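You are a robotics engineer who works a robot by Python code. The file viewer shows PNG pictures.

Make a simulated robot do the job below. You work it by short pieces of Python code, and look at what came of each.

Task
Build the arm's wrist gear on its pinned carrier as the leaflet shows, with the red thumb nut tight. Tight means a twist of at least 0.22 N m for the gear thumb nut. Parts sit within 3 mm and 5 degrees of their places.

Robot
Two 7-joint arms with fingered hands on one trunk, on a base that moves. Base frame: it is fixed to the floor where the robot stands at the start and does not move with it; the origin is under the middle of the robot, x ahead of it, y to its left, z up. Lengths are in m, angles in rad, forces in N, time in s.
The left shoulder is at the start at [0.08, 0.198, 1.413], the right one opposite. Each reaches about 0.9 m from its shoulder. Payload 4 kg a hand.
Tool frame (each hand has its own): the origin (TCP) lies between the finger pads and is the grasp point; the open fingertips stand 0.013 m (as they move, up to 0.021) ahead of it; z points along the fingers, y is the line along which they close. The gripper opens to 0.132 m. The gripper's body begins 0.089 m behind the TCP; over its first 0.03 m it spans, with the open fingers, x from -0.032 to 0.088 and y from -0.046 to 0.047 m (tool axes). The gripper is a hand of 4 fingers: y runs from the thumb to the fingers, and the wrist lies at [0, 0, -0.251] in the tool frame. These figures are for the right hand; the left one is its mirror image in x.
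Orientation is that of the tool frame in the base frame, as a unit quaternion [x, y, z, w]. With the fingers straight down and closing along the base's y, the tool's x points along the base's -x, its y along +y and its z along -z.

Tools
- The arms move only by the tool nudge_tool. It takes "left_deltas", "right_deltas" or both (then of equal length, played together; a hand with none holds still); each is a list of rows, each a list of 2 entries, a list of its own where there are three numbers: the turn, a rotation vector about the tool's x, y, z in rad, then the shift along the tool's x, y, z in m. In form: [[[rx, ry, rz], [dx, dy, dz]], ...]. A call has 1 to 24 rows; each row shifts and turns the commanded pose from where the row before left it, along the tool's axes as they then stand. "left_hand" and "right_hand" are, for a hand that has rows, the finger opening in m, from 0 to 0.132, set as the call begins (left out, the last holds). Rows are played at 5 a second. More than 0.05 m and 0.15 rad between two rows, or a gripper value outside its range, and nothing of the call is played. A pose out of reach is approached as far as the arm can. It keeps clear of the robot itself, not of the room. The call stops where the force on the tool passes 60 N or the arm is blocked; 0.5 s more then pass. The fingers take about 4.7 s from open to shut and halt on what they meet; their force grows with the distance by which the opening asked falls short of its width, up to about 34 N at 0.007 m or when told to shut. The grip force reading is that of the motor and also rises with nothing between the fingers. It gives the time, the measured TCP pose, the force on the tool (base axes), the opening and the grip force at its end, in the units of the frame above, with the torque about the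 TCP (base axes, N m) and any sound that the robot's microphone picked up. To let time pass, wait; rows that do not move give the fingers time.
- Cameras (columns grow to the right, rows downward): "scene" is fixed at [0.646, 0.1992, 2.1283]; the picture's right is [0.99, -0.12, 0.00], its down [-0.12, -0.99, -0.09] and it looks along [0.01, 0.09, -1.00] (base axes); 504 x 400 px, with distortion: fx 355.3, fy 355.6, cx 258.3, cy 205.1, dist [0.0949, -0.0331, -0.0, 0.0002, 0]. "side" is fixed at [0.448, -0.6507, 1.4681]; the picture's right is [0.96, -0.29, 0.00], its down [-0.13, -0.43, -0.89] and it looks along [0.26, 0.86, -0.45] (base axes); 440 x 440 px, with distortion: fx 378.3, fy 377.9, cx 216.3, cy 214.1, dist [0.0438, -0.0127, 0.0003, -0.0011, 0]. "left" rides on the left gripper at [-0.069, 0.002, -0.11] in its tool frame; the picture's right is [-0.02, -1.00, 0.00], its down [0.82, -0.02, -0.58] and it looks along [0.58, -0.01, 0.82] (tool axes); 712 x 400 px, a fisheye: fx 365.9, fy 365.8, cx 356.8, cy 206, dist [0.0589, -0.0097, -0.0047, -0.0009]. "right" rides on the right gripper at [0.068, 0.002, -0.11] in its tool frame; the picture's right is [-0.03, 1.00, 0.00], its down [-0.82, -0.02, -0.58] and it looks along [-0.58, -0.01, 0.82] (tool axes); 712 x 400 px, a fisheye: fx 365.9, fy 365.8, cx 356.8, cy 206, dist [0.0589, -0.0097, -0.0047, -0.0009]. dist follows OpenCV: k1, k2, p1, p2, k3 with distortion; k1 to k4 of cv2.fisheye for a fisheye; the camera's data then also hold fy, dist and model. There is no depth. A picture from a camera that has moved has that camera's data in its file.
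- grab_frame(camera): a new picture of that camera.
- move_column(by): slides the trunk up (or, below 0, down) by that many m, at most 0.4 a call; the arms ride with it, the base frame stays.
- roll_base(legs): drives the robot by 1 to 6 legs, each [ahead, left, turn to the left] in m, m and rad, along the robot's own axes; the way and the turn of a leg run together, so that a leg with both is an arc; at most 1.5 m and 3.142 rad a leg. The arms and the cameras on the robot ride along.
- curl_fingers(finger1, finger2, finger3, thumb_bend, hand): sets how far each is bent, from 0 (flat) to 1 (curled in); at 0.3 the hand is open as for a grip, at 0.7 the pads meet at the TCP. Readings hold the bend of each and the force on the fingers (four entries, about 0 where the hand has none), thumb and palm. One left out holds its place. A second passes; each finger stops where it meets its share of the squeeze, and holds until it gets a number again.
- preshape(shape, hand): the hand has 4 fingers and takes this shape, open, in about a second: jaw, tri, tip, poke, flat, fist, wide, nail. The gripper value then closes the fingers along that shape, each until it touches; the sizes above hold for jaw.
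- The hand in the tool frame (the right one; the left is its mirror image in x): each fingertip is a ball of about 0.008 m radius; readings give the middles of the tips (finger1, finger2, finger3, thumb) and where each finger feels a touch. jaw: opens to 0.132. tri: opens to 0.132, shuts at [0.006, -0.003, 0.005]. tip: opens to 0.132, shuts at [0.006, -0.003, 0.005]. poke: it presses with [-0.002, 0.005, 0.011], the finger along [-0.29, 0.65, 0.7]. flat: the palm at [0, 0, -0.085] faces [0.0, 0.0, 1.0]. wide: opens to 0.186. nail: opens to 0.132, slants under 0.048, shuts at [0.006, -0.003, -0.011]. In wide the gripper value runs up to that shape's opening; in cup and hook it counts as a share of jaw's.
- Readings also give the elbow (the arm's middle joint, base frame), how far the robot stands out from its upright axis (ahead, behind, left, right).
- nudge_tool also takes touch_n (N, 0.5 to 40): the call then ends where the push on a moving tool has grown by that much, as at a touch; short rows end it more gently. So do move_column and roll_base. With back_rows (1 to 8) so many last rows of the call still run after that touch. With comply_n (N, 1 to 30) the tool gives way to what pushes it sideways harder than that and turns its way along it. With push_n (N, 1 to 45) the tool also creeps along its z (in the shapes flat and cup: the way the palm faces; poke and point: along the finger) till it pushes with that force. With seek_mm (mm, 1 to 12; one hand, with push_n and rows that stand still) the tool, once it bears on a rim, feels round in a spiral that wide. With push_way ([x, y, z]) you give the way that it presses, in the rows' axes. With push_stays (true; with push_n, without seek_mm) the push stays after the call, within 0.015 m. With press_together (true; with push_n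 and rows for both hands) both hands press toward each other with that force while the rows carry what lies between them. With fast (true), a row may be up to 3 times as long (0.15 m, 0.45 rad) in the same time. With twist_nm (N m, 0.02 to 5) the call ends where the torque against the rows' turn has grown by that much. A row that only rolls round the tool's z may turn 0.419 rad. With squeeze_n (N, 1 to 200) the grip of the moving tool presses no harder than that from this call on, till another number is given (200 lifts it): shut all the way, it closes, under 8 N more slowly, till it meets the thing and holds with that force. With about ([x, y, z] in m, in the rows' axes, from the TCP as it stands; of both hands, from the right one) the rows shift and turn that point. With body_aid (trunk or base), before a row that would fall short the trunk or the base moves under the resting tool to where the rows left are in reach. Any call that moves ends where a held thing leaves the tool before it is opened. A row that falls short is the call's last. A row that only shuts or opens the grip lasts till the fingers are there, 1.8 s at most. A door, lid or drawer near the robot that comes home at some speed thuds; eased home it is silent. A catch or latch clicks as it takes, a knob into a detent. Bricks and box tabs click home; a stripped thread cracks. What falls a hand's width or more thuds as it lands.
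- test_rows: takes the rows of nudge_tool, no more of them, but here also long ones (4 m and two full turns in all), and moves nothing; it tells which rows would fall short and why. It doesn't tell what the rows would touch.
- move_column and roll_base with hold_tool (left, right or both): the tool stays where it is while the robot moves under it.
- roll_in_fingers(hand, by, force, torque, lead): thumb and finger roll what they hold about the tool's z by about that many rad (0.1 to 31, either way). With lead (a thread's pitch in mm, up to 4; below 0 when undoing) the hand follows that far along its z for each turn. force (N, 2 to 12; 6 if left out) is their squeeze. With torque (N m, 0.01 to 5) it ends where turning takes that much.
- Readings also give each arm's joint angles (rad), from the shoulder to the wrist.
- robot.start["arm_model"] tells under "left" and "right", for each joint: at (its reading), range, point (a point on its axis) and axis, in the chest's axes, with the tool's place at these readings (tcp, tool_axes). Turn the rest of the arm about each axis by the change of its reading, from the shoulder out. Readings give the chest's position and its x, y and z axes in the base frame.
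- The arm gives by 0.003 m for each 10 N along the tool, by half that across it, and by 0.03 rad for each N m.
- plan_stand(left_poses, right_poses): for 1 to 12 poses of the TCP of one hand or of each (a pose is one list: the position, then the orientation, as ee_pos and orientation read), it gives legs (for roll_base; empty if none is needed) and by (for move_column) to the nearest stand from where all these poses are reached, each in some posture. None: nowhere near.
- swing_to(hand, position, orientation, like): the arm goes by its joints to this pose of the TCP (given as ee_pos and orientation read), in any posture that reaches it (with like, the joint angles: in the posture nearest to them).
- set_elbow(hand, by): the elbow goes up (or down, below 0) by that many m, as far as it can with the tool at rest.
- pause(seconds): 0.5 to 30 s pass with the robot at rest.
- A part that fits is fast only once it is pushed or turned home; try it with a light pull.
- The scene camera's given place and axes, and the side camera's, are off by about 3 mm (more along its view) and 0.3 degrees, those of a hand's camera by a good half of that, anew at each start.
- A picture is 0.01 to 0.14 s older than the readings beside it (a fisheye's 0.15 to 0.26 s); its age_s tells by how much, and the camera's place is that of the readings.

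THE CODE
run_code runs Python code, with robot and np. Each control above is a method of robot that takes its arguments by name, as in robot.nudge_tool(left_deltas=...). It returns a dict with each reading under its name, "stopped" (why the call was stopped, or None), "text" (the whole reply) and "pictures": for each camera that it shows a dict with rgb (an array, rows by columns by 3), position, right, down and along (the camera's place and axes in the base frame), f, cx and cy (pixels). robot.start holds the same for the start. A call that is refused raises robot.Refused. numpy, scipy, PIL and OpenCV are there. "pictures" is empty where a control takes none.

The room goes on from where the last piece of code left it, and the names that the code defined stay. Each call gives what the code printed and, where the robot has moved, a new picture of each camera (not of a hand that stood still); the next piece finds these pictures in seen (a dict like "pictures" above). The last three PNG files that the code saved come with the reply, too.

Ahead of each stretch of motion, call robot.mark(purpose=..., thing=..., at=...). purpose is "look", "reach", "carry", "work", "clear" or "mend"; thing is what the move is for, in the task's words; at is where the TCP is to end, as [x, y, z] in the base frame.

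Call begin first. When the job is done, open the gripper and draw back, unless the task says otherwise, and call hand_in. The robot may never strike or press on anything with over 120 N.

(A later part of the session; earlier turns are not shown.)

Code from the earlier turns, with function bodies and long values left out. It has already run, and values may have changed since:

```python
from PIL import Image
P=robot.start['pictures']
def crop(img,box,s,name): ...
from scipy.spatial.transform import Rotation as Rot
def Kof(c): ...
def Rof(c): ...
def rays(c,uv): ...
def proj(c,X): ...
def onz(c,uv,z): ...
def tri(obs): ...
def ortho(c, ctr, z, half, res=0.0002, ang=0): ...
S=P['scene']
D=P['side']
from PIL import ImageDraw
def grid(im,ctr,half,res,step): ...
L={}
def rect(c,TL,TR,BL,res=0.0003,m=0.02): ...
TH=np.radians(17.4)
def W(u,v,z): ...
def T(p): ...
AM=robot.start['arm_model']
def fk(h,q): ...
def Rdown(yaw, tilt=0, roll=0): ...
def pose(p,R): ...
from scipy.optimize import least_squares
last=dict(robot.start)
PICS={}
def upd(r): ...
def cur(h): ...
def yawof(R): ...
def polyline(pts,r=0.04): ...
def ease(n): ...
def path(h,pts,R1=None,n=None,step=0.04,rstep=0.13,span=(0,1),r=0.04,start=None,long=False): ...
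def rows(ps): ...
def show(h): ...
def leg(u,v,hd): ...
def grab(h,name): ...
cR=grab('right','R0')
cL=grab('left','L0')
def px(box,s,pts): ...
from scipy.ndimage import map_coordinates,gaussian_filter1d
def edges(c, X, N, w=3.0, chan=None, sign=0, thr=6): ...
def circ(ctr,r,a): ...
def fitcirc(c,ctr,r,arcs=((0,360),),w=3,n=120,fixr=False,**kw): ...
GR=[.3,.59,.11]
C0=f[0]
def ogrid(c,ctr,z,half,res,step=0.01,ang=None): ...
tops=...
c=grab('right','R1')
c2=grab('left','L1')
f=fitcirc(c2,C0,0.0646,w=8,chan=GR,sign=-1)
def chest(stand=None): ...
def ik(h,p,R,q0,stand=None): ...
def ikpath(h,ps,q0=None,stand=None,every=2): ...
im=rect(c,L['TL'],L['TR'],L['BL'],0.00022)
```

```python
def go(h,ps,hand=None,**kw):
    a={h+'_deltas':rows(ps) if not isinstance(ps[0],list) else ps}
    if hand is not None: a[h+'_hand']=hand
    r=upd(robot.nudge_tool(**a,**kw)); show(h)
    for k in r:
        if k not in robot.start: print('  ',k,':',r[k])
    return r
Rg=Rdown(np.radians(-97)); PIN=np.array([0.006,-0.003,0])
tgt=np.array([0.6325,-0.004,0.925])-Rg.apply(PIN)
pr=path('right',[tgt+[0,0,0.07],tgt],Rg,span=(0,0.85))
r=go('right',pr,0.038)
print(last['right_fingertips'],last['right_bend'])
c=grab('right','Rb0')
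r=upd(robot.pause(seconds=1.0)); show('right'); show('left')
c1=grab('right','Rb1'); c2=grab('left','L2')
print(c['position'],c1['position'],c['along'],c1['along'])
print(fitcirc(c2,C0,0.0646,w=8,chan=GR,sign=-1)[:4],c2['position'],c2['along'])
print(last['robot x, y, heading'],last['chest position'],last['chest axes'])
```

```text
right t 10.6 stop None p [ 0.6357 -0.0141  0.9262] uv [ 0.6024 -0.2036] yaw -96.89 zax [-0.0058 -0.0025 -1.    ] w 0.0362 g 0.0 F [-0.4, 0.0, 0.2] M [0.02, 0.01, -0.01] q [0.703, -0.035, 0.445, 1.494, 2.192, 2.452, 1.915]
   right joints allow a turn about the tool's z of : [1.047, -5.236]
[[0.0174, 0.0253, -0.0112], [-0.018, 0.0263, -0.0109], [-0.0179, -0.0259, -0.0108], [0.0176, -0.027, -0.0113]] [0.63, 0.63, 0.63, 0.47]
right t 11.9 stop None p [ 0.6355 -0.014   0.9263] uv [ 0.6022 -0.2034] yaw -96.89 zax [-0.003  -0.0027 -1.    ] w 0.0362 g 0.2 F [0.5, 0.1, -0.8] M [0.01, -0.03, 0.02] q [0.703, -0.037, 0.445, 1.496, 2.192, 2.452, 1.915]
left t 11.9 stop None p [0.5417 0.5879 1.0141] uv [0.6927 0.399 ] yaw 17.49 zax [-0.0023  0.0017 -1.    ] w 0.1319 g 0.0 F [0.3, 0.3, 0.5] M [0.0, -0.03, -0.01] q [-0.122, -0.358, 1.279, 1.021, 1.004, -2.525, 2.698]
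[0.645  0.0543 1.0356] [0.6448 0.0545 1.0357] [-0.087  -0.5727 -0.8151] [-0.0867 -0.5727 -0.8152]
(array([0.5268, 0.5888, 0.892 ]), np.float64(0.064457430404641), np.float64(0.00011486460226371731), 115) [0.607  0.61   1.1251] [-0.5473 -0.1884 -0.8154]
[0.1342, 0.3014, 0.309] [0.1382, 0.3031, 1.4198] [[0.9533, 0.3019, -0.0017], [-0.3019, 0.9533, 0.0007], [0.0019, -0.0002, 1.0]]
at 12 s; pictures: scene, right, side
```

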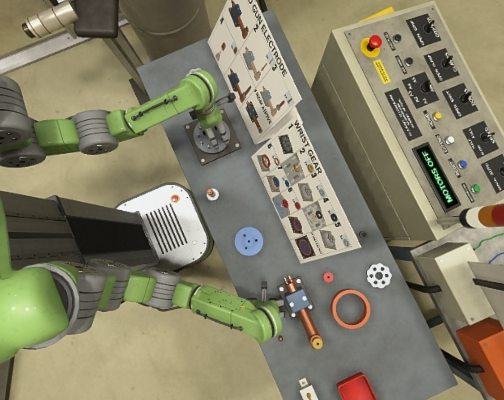

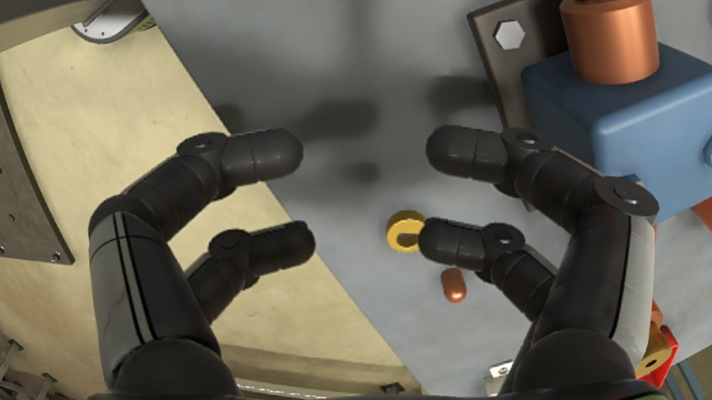

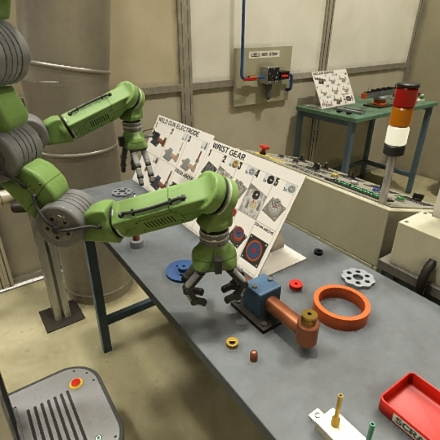

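```python
S1=grab('scene','S1');D1=grab('side','D1')
print(onz(c1,[(405,235)],0.876),onz(D1,[(231.5,340.5)],0.876))
B=onz(c1,[(405,235)],0.876)[0]
print(tri([(c1,(405,235)),(D1,(231.5,340.5))]))
print('cap',tri([(c1,(454,294)),(D1,(253.5,351))]),tri([(S,(280.3,338)),(D,(253.5,351))]))
Image.fromarray(np.hstack([np.array(ogrid(k,B,0.876,0.025,0.0001,0.005,0)) for k in (c,c1,D1)])).save('a.png')
Image.fromarray(np.hstack([np.array(crop(k['rgb'],(150,220,400,400),3.5,'t.png')) for k in (D,D1)])).save('b.png')
crop(c1['rgb'],(150,100,600,320),3.5,'c.png')
import os; os.remove('t.png')
print(r['text'])
```

```text
[[ 0.6522 -0.0816  0.876 ]] [[ 0.6505 -0.0915  0.876 ]]
(array([ 0.6524, -0.0863,  0.8705]), [array([-0.1, -0. ]), array([ 0., -0.])])
cap (array([ 0.6819, -0.1345,  0.8797]), [array([0.8, 0.1]), array([-0.2,  0.1])]) (array([ 0.6794, -0.1392,  0.8854]), [array([0.2, 0. ]), array([-0.4,  0. ])])
t: 11.9
left_ee_pos: [0.5417, 0.5879, 1.0141]
left_orientation: [-0.152, 0.988, 0.001, -0.001]
left_ft_force: [0.3, 0.3, 0.5]
left_mean force: [0.08, -0.08, 0.24]
left_ft_torque: [0.0, -0.03, -0.01]
left_width: 0.1319
left_grip_force: 0.0
left_shape: jaw
left_bend: [0.3, 0.3, 0.3, 0.3]
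left_finger forces: [0.1, 0.1, 0.1, 0.0, 0.0, 0.0]
left_fingertips: [[-0.0183, 0.0742, 0.0054], [0.0174, 0.0742, 0.0045], [0.0188, -0.0738, 0.0048], [-0.0184, -0.0736, 0.0054]]
left_joint angles: [-0.122, -0.358, 1.279, 1.021, 1.004, -2.525, 2.698]
left_elbow: [0.2505, 0.534, 1.1903]
right_ee_pos: [0.6355, -0.014, 0.9263]
right_orientation: [0.748, 0.663, -0.002, 0.0]
right_ft_force: [0.5, 0.1, -0.8]
right_mean force: [-0.22, 0.1, 0.15]
right_ft_torque: [0.01, -0.03, 0.02]
right_width: 0.0362
right_grip_force: 0.2
right_shape: nail
right_bend: [0.63, 0.63, 0.63, 0.47]
right_finger forces: [0.1, 0.1, 0.0, 0.0, 0.0, 0.0]
right_fingertips: [[0.0174, 0.0253, -0.0112], [-0.018, 0.0263, -0.0109], [-0.0179, -0.0259, -0.0108], [0.0176, -0.027, -0.0113]]
right_joint angles: [0.703, -0.037, 0.445, 1.496, 2.192, 2.452, 1.915]
right_elbow: [0.36, 0.1029, 1.1139]
trunk travel left (down, up): [-0.83, 0.01]
robot x, y, heading: [0.1342, 0.3014, 0.309]
stands out: [0.568, 0.275, 0.275, 0.51]
chest position: [0.1382, 0.3031, 1.4198]
chest axes: [[0.9533, 0.3019, -0.0017], [-0.3019, 0.9533, 0.0007], [0.0019, -0.0002, 1.0]]
at 12 s; pictures: a.png, b.png, c.png
```

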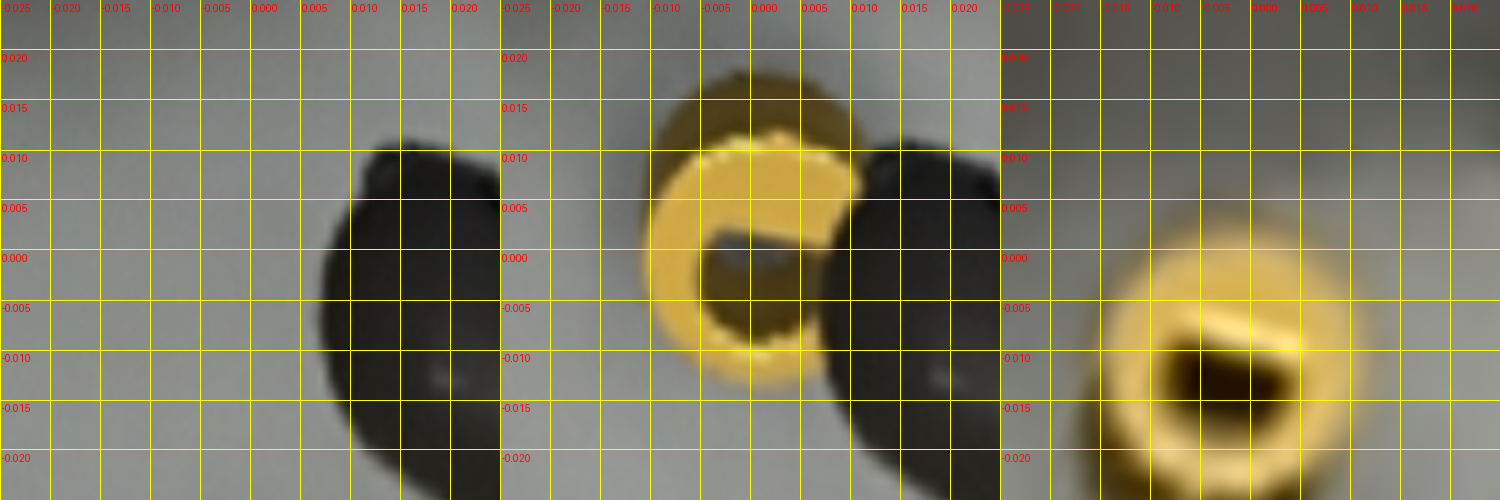

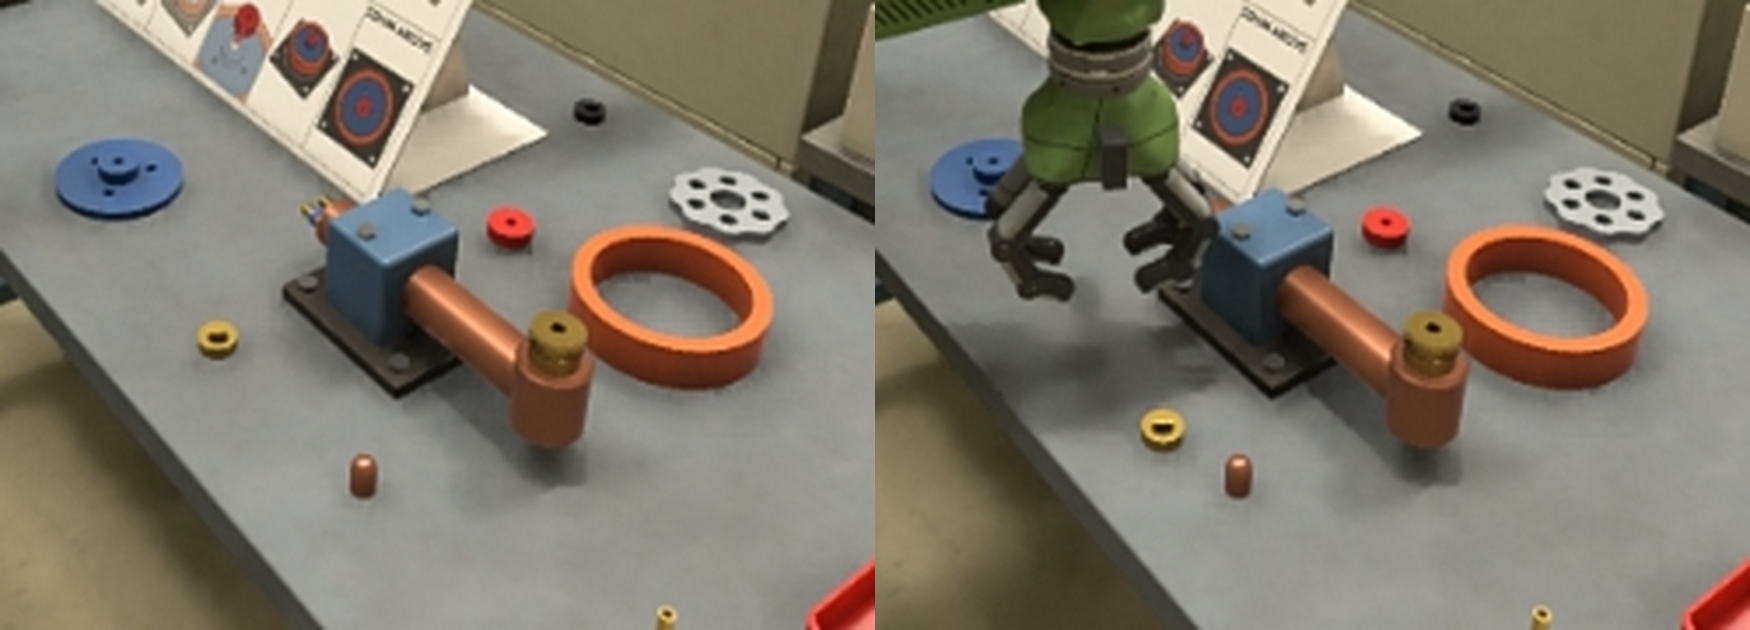

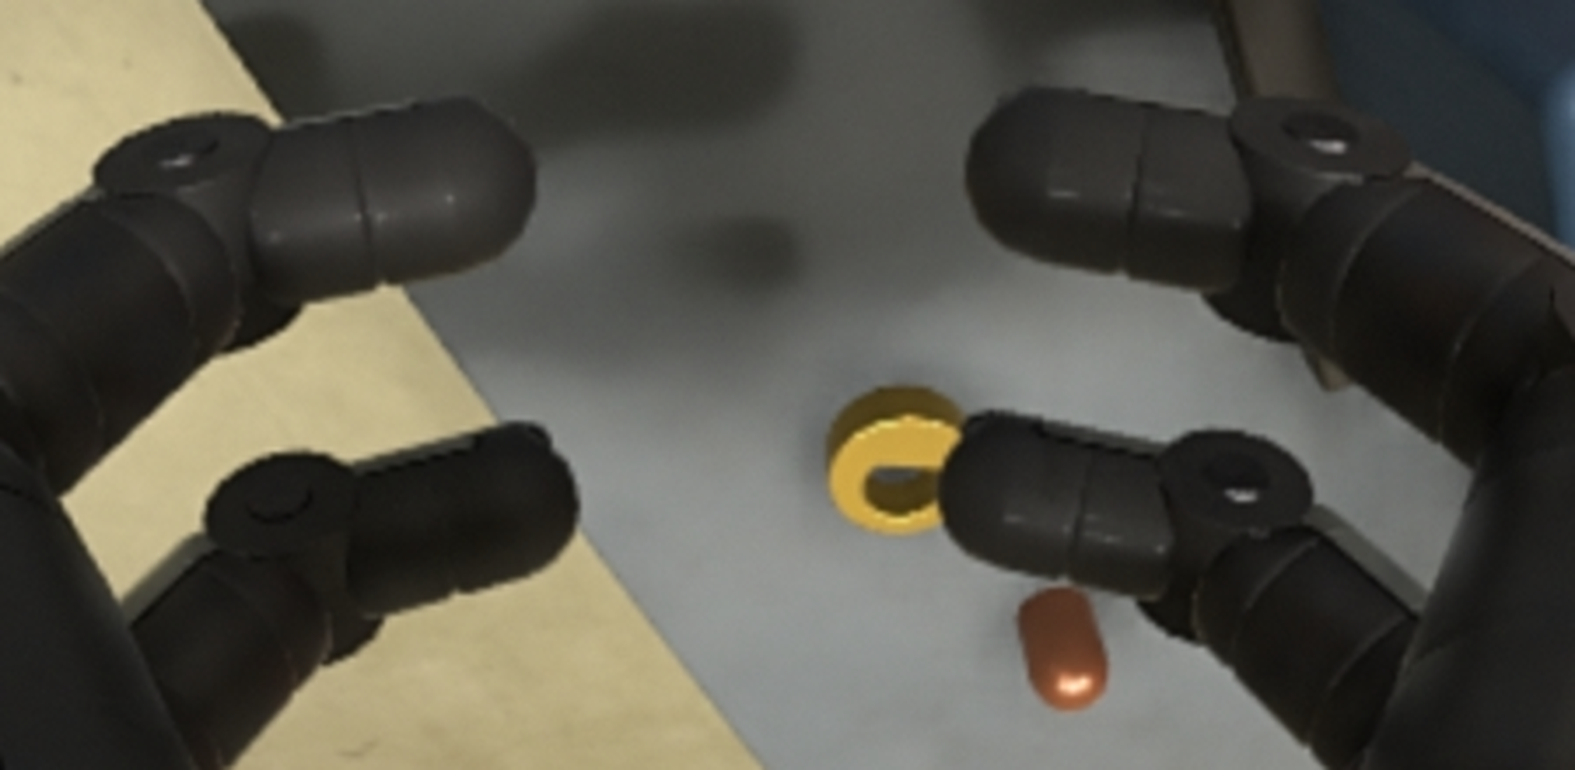

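```python
f=fitcirc(c1,[0.6535,-0.0825,0.876],0.0123,arcs=((50,290),),w=3,chan=[1,0,-1],sign=-1);print(f[:4])
B=f[0]
Rg=Rdown(np.radians(-100)); PIN=np.array([0.018,0,0])
tgt=np.array([B[0],B[1],0.915])-Rg.apply(PIN)
robot.mark(purpose='reach',thing='brass cam',at=[tgt[0],tgt[1],0.881])
r=go('right',path('right',[tgt+[-0.004,0.02,0.012],tgt],Rg,step=0.025))
r=upd(robot.curl_fingers(hand='right',finger1=0.57,thumb_bend=0.57,finger2=0.3,finger3=0.3)); show('right')
print(last['right_fingertips'],last['right_bend'],last['right_shape'])
c=grab('right','Rb2')
```

```text
(array([ 0.6538, -0.0826,  0.876 ]), np.float64(0.012360695109880158), np.float64(6.616509459732647e-05), 80)
right t 13.5 stop None p [ 0.6515 -0.0994  0.9147] uv [ 0.592  -0.2897] yaw -99.98 zax [ 0.0041 -0.0018 -1.    ] w 0.0362 g 0.0 F [0.3, -0.1, -0.2] M [-0.04, -0.03, 0.0] q [0.871, 0.171, 0.339, 1.333, 2.283, 2.327, 1.894]
   right joints allow a turn about the tool's z of : [1.047, -5.061]
right t 14.8 stop None p [ 0.6513 -0.0993  0.9145] uv [ 0.5918 -0.2895] yaw -99.98 zax [ 0.  0. -1.] w 0.0388 g 0.1 F [0.2, 0.3, 0.4] M [0.02, 0.03, 0.0] q [0.871, 0.173, 0.339, 1.332, 2.281, 2.33, 1.892]
[[0.018, 0.0303, 0.0046], [-0.0177, 0.0427, 0.0043], [-0.0184, -0.0427, 0.004], [0.0183, -0.024, 0.0016]] [0.57, 0.49, 0.49, 0.55] fingers
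at 15 s; pictures: scene, right, side
```

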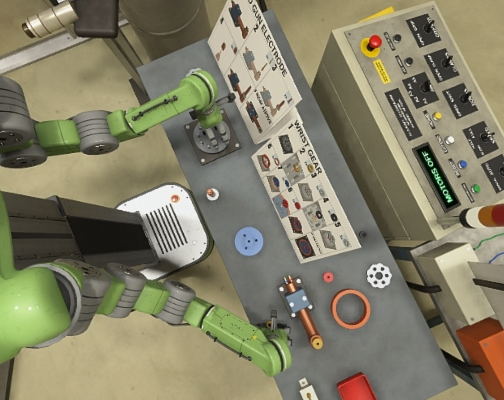

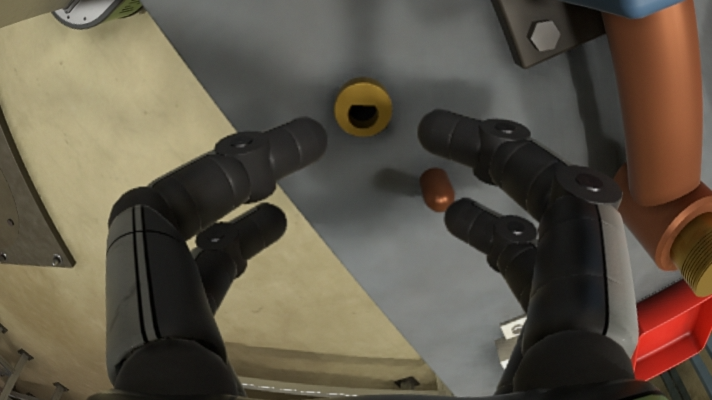

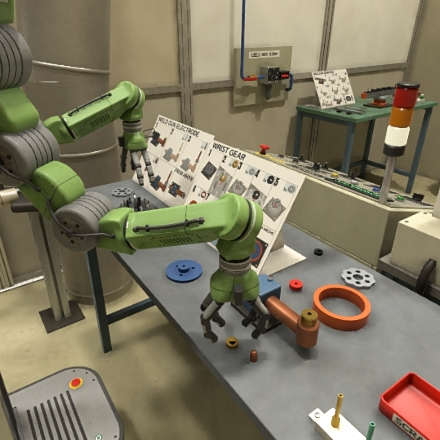

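```python
r=upd(robot.pause(seconds=1.0)); show('right')
print(last['right_fingertips'],last['right_bend'],last['right_shape'])
c=grab('right','Rb3'); D1=grab('side','D2')
def fitline(c,ctr,ang,d,half,w=2,**kw):
    ctr=np.array(ctr,float)
    for it in range(3):
        n=np.array([np.cos(ang),np.sin(ang),0]);t=np.array([-n[1],n[0],0]); s=np.linspace(-half,half,40)
        X=ctr+n*d+s[:,None]*t; e,ok,_=edges(c,X,np.tile(n,(40,1)),w,**kw); Q=onz(c,e[ok],ctr[2])-ctr
        f=least_squares(lambda p:Q[:,0]*np.cos(p[0])+Q[:,1]*np.sin(p[0])-p[1],[ang,d],loss='cauchy',f_scale=1e-4); ang,d=f.x
    return ang,d,np.median(abs(f.fun)),int(ok.sum()),e[ok]
f=fitcirc(c,B,0.0123,w=4,chan=[1,0,-1],sign=-1);print(f[:4])
a0=np.radians(80)
g=fitcirc(c,f[0]-0.002*np.array([np.cos(a0),np.sin(a0),0]),0.0066,arcs=((140,380),),w=2,chan=[1,0,0],sign=1);print(g[:4],f[0]-g[0])
l=fitline(c,g[0],a0,0.0046,0.0035,chan=[1,0,0],sign=1);print(np.degrees(l[0]),l[1:4])
ogrid(c,f[0],0.876,0.02,0.00005,0.005,0).save('a.png')
crop(D1['rgb'],(180,260,300,380),8,'b.png')
```

```text
right t 15.8 stop None p [ 0.6513 -0.0993  0.9146] uv [ 0.5918 -0.2895] yaw -99.98 zax [ 0.  0. -1.] w 0.0476 g 0.1 F [-0.4, -0.4, -0.3] M [0.02, 0.02, 0.0] q [0.871, 0.173, 0.339, 1.332, 2.281, 2.33, 1.892]
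[[0.0179, 0.0309, 0.0046], [-0.0183, 0.0662, 0.0074], [-0.0178, -0.0652, 0.0068], [0.0178, -0.0312, 0.0047]] [0.56, 0.35, 0.35, 0.56] fingers
(array([ 0.6564, -0.0858,  0.876 ]), np.float64(0.012323452989875928), np.float64(4.348168718398913e-05), 120)
(array([ 0.6559, -0.0877,  0.876 ]), np.float64(0.006385920208249951), np.float64(7.157326842560045e-05), 80) [0.0004 0.0019 0.    ]
77.3595589313461 (np.float64(0.004393944405771592), np.float64(1.3824398066594832e-05), 40)
at 16 s; pictures: scene, right, side, a.png, b.png
```

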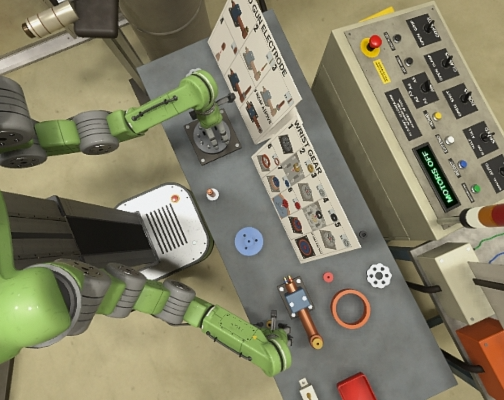

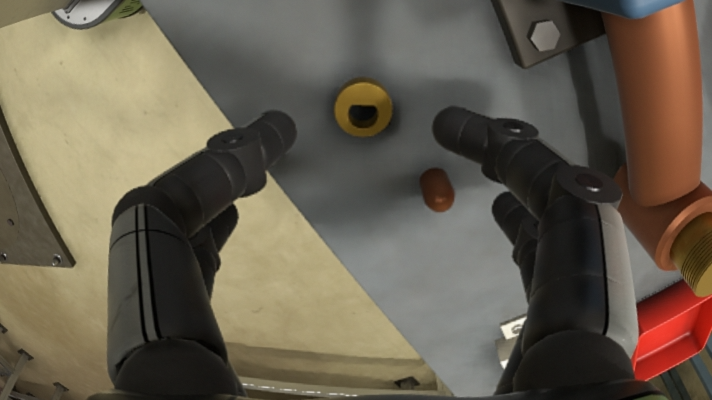

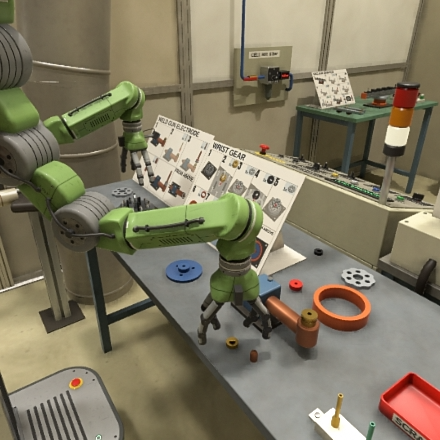

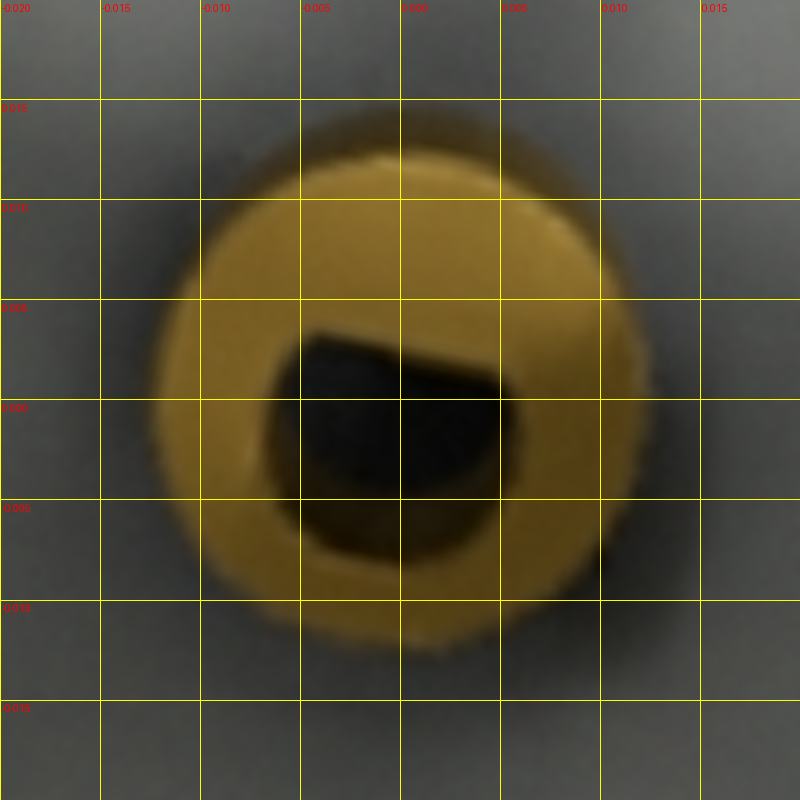

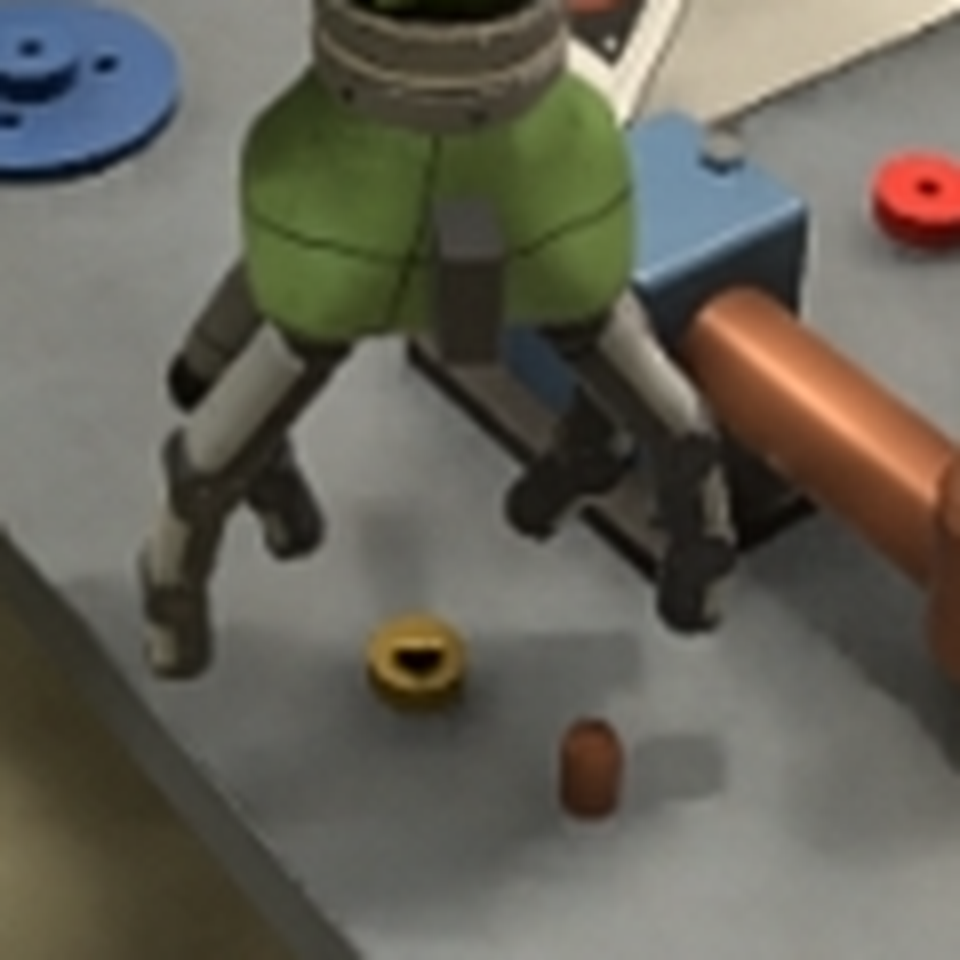

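```python
def mount(names):
    ps=[];Rs=[]
    for n in names:
        k=PICS[n];p,R=k['tcp'];ps.append(R.inv().apply(k['position']-p));Rs.append((R.inv()*Rot.from_matrix(Rof(k))).as_quat())
    print(np.array(ps)); return np.mean(ps,0),Rot.from_quat(Rs).mean()
MT={'right':mount(['R0','R1','Rb0','Rb1','Rb2','Rb3']),'left':mount(['L0','L1','L2'])}
print(MT['right'][1].as_matrix().T)
def withpose(c,p,R):
    k=dict(c);M=R.as_matrix();k['position']=np.array(p,float);k['right'],k['down'],k['along']=M.T; return k
def toolcam(c,h): return withpose(c,*MT[h])
def sil(k,ctr,r,a):
    d=np.array(ctr)-k['position'];Dn=np.linalg.norm(d);d/=Dn
    e1=k['right']-d*(d@k['right']);e1/=np.linalg.norm(e1);e2=np.cross(d,e1)
    rr=r*np.sqrt(1-(r/Dn)**2)
    return np.array(ctr)-d*r*r/Dn+rr*(np.cos(a)[:,None]*e1+np.sin(a)[:,None]*e2)
def overlay(c,curves,box,s,name,gamma=1.0):
    im=Image.fromarray((255*(c['rgb']/255.)**gamma).astype(np.uint8)).crop(box); im=im.resize((int(im.width*s),int(im.height*s)),Image.BICUBIC); d=ImageDraw.Draw(im)
    cols=[(255,0,0),(0,255,0),(0,255,255),(255,0,255)]
    for i,uv in enumerate(curves):
        for x,y in (np.array(uv)+.5-np.array(box[:2]))*s: d.ellipse([x-1,y-1,x+1,y+1],fill=cols[i%4])
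    im.save(name)
aa=np.linspace(0,2*np.pi,60)
for n,fn in(('Rb3','a.png'),('Rb1','b.png')):
    k=toolcam(PICS[n],'right')
    overlay(k,[proj(k,sil(k,t,0.008,aa)) for t in k['tips']],(190,90,560,280),4.5,fn,0.6)
k=toolcam(c,'right')
for uv in[(512,127),(229,140),(588,181)]:
    d=rays(k,uv)[0]; print(k['position']+d*(0.027-k['position'][0])/d[0])
```

```text
[[ 0.0687  0.0025 -0.1111]
 [ 0.0679  0.0009 -0.1095]
 [ 0.0687  0.0004 -0.1096]
 [ 0.0688  0.0007 -0.1096]
 [ 0.069   0.0017 -0.1092]
 [ 0.069   0.0016 -0.1091]]
[[-0.0682  0.002  -0.1095]
 [-0.0688  0.0018 -0.111 ]
 [-0.0687  0.0017 -0.1111]]
[[-0.0245  0.9997  0.0008]
 [-0.8165 -0.0196 -0.5771]
 [-0.5769 -0.0148  0.8167]]
[ 0.027   0.0474 -0.0106]
[ 0.027  -0.0366 -0.0165]
[ 0.027   0.0562 -0.0421]
at 16 s; pictures: a.png, b.png
```

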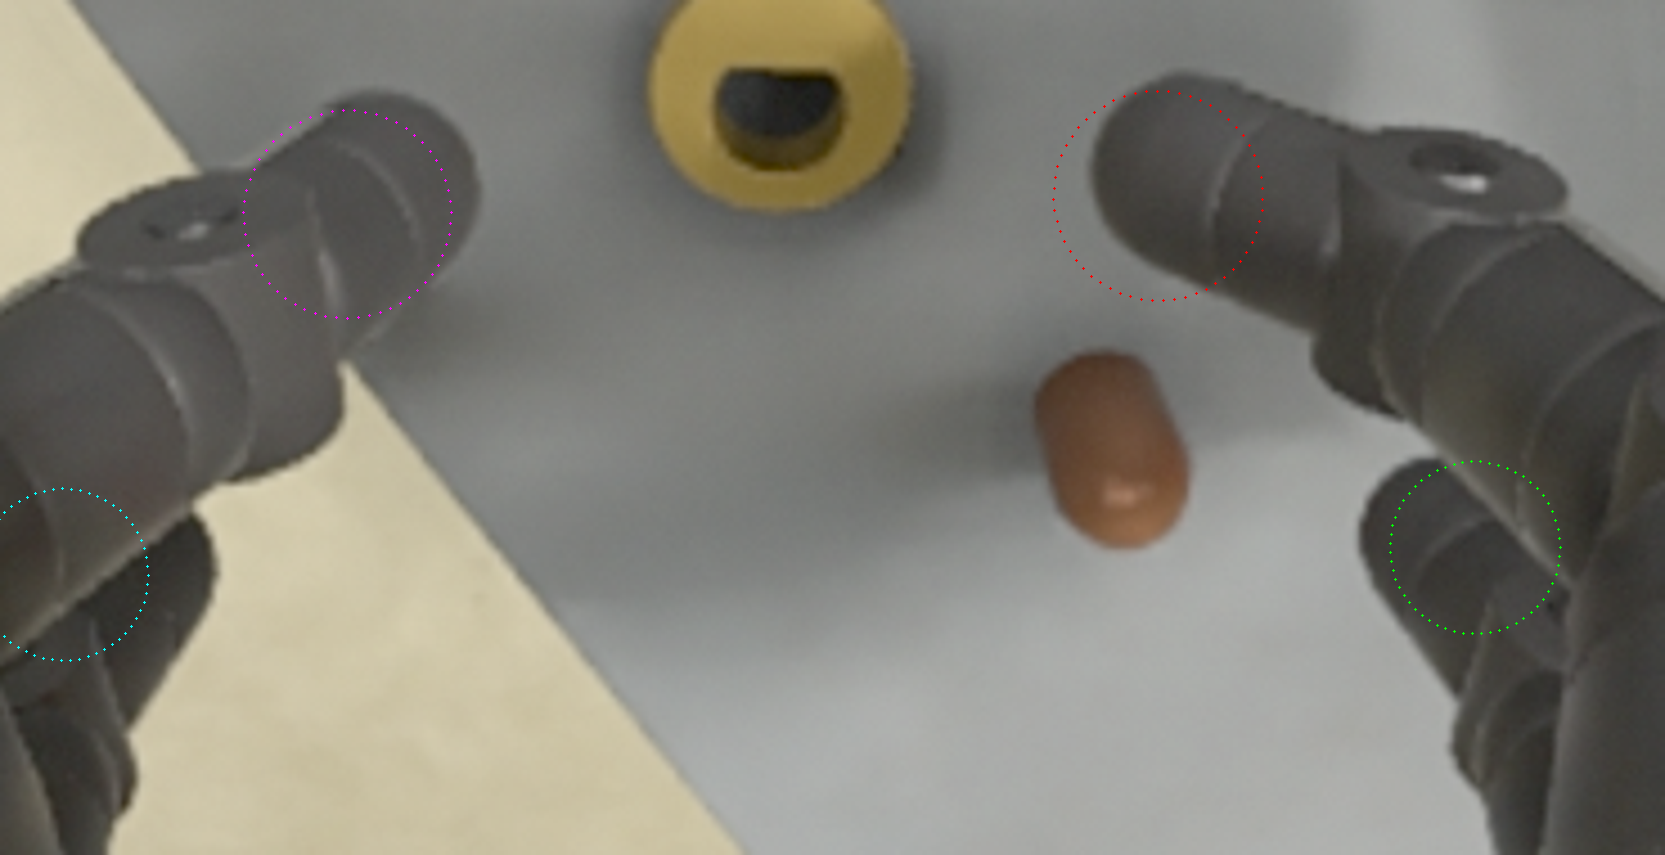

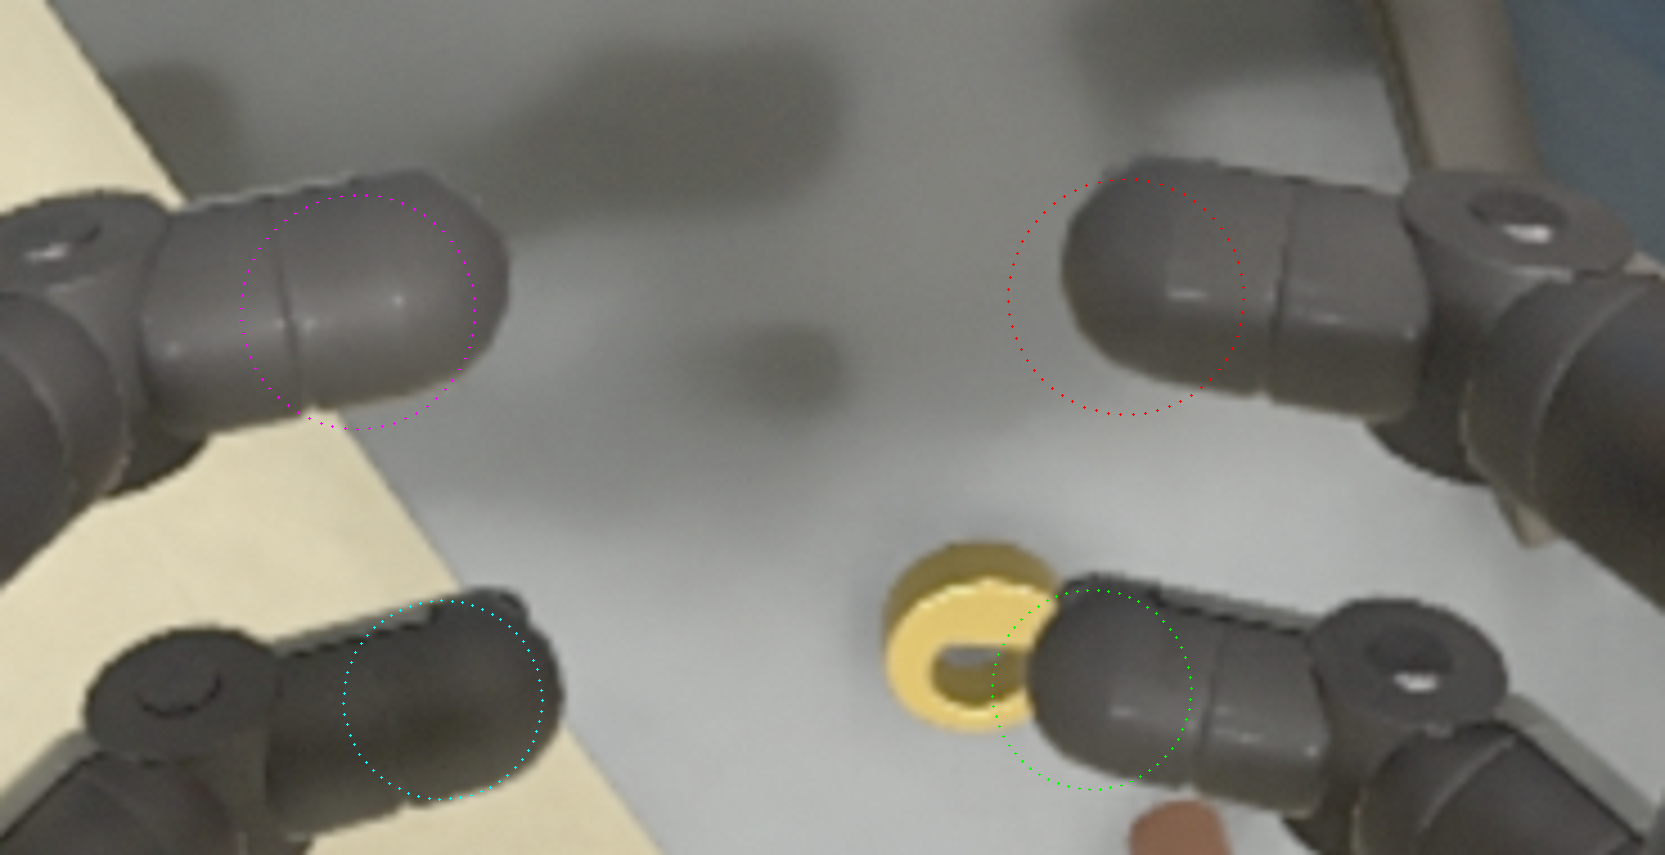

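```python
def edge2(c,uv,n2,w,sign=1,thr=3):
    s=np.arange(-w-1,w+1.01,0.125); Q=uv[:,None,:]+s[None,:,None]*n2[:,None,:]
    img=c['rgb'].astype(float)@np.array(GR)
    g=gaussian_filter1d(map_coordinates(img,[Q[...,1],Q[...,0]],order=3,mode='nearest'),4,axis=1,order=1)*8
    g=(abs(g) if sign==0 else g*sign)[:,8:-8]; s=s[8:-8]; k=g.argmax(1); ok=(k>0)&(k<len(s)-1)&(g.max(1)>thr)
    return uv+s[k][:,None]*n2,ok
def calib(h,items,p0):
    Rm=MT[h][1]; x=np.r_[p0,0.008,0,0,0]
    for it in range(4):
        obs=[]
        for n,t,(a0,a1) in items:
            k=withpose(PICS[n],x[:3],Rm*Rot.from_rotvec(x[4:])); a=np.radians(np.arange(a0,a1,4.))
            uv=proj(k,sil(k,t,x[3],a)); n2=uv-proj(k,t); n2/=np.linalg.norm(n2,axis=1,keepdims=True)
            e,ok=edge2(k,uv,n2,5 if it<2 else 2.5); obs.append((n,np.array(t),e[ok]))
        def f(x,sep=False):
            o=[]
            for n,t,e in obs:
                if len(e)==0: continue
                k=withpose(PICS[n],x[:3],Rm*Rot.from_rotvec(x[4:])); o.append(np.linalg.norm(np.cross(rays(k,e),t-x[:3]),axis=1)-x[3])
            return o if sep else np.r_[np.concatenate(o),x[4:]*0.3]
        s=least_squares(f,x,loss='soft_l1',f_scale=3e-4,x_scale=1e-3); x=s.x
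    print(x*1000,[(len(o),round(float(np.mean(o)*1000),2),round(float(np.std(o)*1000),2)) for o in f(x,True)])
    return x[:3],Rm*Rot.from_rotvec(x[4:])
PICS['Ps_r']=P['right'];PICS['Ps_l']=P['left']
it=[('Ps_r',(.018,.074,.005),(140,250)),('Ps_r',(.018,-.074,.005),(-70,40)),('R0',(-.018,.074,.005),(150,250)),('R0',(-.018,-.074,.005),(-70,30)),
('Rb1',(.018,.0261,-.011),(100,210)),('Rb1',(.018,-.0261,-.011),(-30,80)),('Rb1',(-.018,.0261,-.011),(100,200)),('Rb1',(-.018,-.0261,-.011),(-30,80)),
('Rb3',(.018,.0309,.0046),(120,220)),('Rb3',(.018,-.0312,.0047),(-50,45))]
M0=dict(MT)
mr=calib('right',it,MT['right'][0]+[-0.0012,-0.0025,0])
it=[('Ps_l',(-.018,-.074,.005),(140,250)),('Ps_l',(-.018,.074,.005),(-70,40)),('Ps_l',(.018,-.074,.005),(150,250)),('Ps_l',(.018,.074,.005),(-70,30))]
ml=calib('left',it,MT['left'][0])
MT={'right':mr,'left':ml}
k=toolcam(PICS['Rb3'],'right')
overlay(k,[proj(k,sil(k,t,0.008,aa)) for t in k['tips']],(190,90,560,280),4,'a.png',0.6)
for uv in[(512,127),(229,140),(588,181)]:
    d=rays(k,uv)[0]; print(k['position']+d*(0.027-k['position'][0])/d[0])
k=toolcam(PICS['L2'],'left')
overlay(k,[proj(k,sil(k,t,0.008,aa)) for t in k['tips']],(100,90,620,280),3,'b.png',0.6)
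def wc(c,h):
    # best world pose of the calibrated camera: mean of both noisy readings
    p,R=c['tcp']; R2=Rot.from_matrix(Rof(c))*M0[h][1].inv(); p2=c['position']-R2.apply(M0[h][0])
    Rm=Rot.from_quat([R.as_quat(),R2.as_quat()]).mean(); pm=(p+p2)/2
    k=withpose(c,pm+Rm.apply(MT[h][0]),Rm*MT[h][1]); k['tcp']=(pm,Rm); return k
for z in (0.876,0.874):
  for n,ar in(('Rb1',((50,290),)),('Rb3',((0,360),))):
    k=wc(PICS[n],'right'); f=fitcirc(k,[0.653,-0.086,z],0.0124,arcs=ar,w=7,chan=[1,0,-1],sign=-1);print(f[:4],k['tcp'][1].inv().apply(f[0]-k['tcp'][0]))
```

```text
[  67.7921   -1.3085 -111.4838    7.6235    2.2753    1.0465    2.4747] [(28, 0.17, 0.2), (28, 0.08, 0.07), (25, 0.35, 0.28), (25, 0.06, 0.33), (28, -0.14, 0.12), (28, -0.54, 0.13), (25, 0.25, 0.4), (26, 0.12, 0.43), (25, -0.38, 0.16), (24, 0.07, 0.12)]
[ -67.8704    1.8581 -108.2038    8.4747    0.2879   -0.2483    1.0133] [(28, 0.01, 0.18), (28, -0.03, 0.12), (25, -0.0, 0.17), (25, 0.01, 0.17)]
[ 0.027   0.0442 -0.0142]
[ 0.027  -0.0384 -0.0196]
[ 0.027   0.0526 -0.0452]
(array([ 0.6517, -0.0844,  0.876 ]), np.float64(0.012473688060974144), np.float64(7.056363277051746e-05), 80) [-0.0679  0.025   0.0504]
(array([ 0.6537, -0.0867,  0.876 ]), np.float64(0.01247876692064453), np.float64(4.2181443052399965e-05), 120) [0.0128 0.0001 0.0384]
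(array([ 0.6518, -0.0861,  0.874 ]), np.float64(0.012628289688992001), np.float64(7.132352711652218e-05), 80) [-0.0696  0.0253  0.0524]
(array([ 0.6536, -0.0874,  0.874 ]), np.float64(0.012645368135181708), np.float64(4.2734715139232556e-05), 120) [0.0121 0.0001 0.0404]
at 16 s; pictures: a.png, b.png
```

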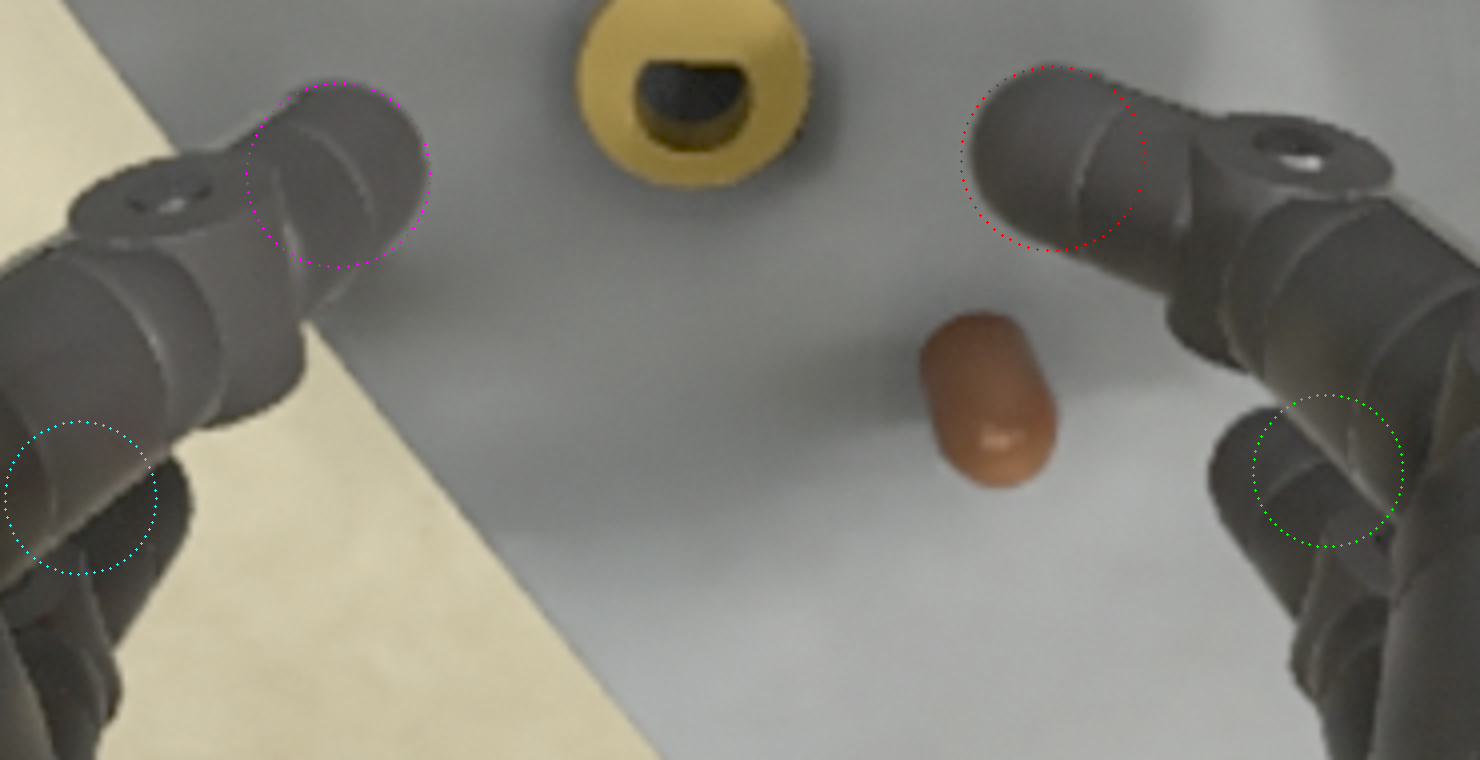

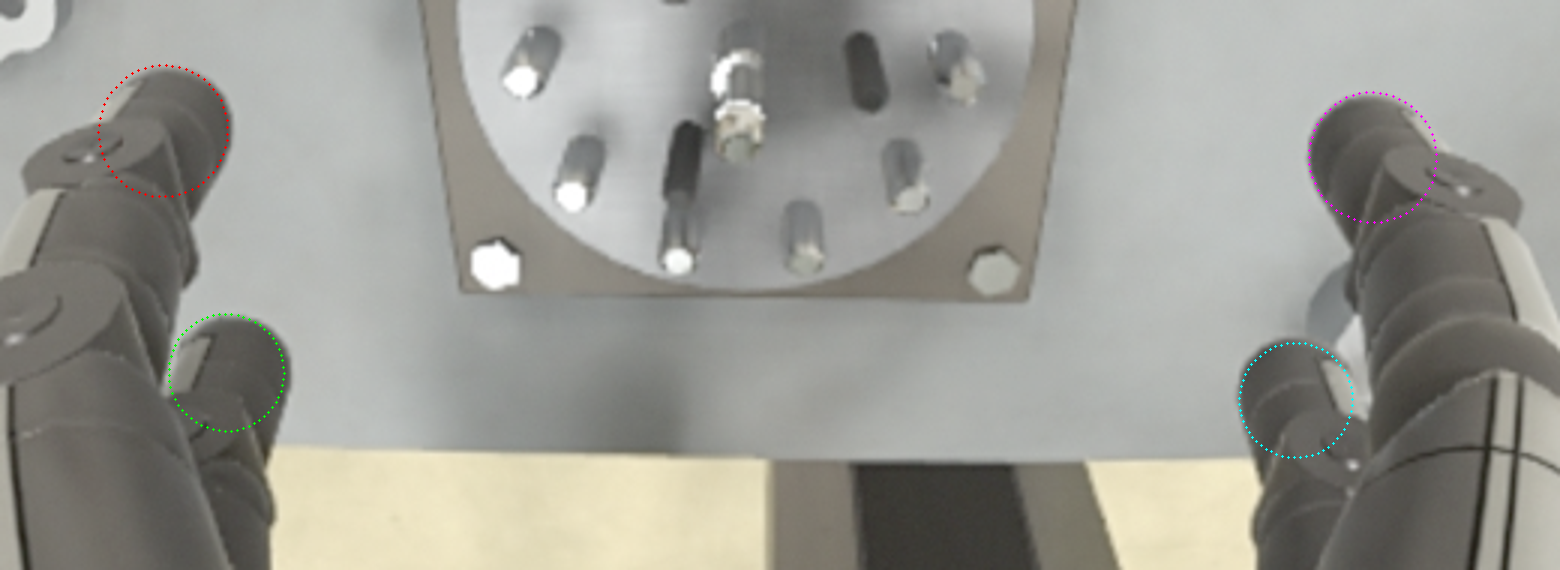

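```python
def rel(h,d,dyaw=0,about=(0,0,0),level=False,**kw):
    # d in world axes; turn about the vertical through tool point 'about'
    p,R=cur(h); R1=Rot.from_euler('z',dyaw)*R
    p1=p+R.apply(about)+np.array(d)-R1.apply(about)
    return path(h,[p1],R1,**kw)
p,R=cur('right')
d=R.apply([0.0125-0.0185,0.0001,0]); d[2]=-0.028
r=go('right',rel('right',d,np.radians(-2.6),(0.018,0,0),step=0.012),squeeze_n=24)
print(last['right_fingertips'],last['right_bend'],last['right_shape'])
c=wc(grab('right','Rb4'),'right')
def intool(k,X): return k['tcp'][1].inv().apply(X-k['tcp'][0])
f=fitcirc(c,[0.6537,-0.0867,0.876],0.0124,w=7,chan=[1,0,-1],sign=-1);print(f[:4],intool(c,f[0]))
l=fitline(c,f[0],np.radians(77.4),0.0025,0.0035,chan=[1,0,0],sign=1);print(np.degrees(l[0]),l[1:4])
k=toolcam(c,'right')
overlay(k,[proj(k,sil(k,t,0.008,aa)) for t in k['tips']]+[f[4]],(190,70,560,260),4,'a.png',0.6)
```

```text
right t 17.1 stop None p [ 0.6477 -0.1056  0.8861] uv [ 0.5865 -0.2945] yaw -102.59 zax [-0.0013  0.0016 -1.    ] w 0.0475 g 0.1 F [0.5, -0.2, 0.1] M [0.01, -0.01, -0.02] q [0.885, 0.202, 0.264, 1.299, 2.367, 2.203, 2.005]
   right joints allow a turn about the tool's z of : [0.873, -5.061]
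[[0.0179, 0.0309, 0.0046], [-0.0181, 0.0739, 0.0052], [-0.0181, -0.0744, 0.0056], [0.0178, -0.0312, 0.0047]] [0.56, 0.3, 0.3, 0.56] fingers
(array([ 0.6531, -0.0871,  0.876 ]), np.float64(0.0123255466672557), np.float64(3.285830801328868e-05), 120) [0.0186 0.0005 0.0102]
76.27642626015769 (np.float64(0.0024905014460203656), np.float64(5.235424468521448e-06), 40)
at 17 s; pictures: scene, right, side, a.png
```

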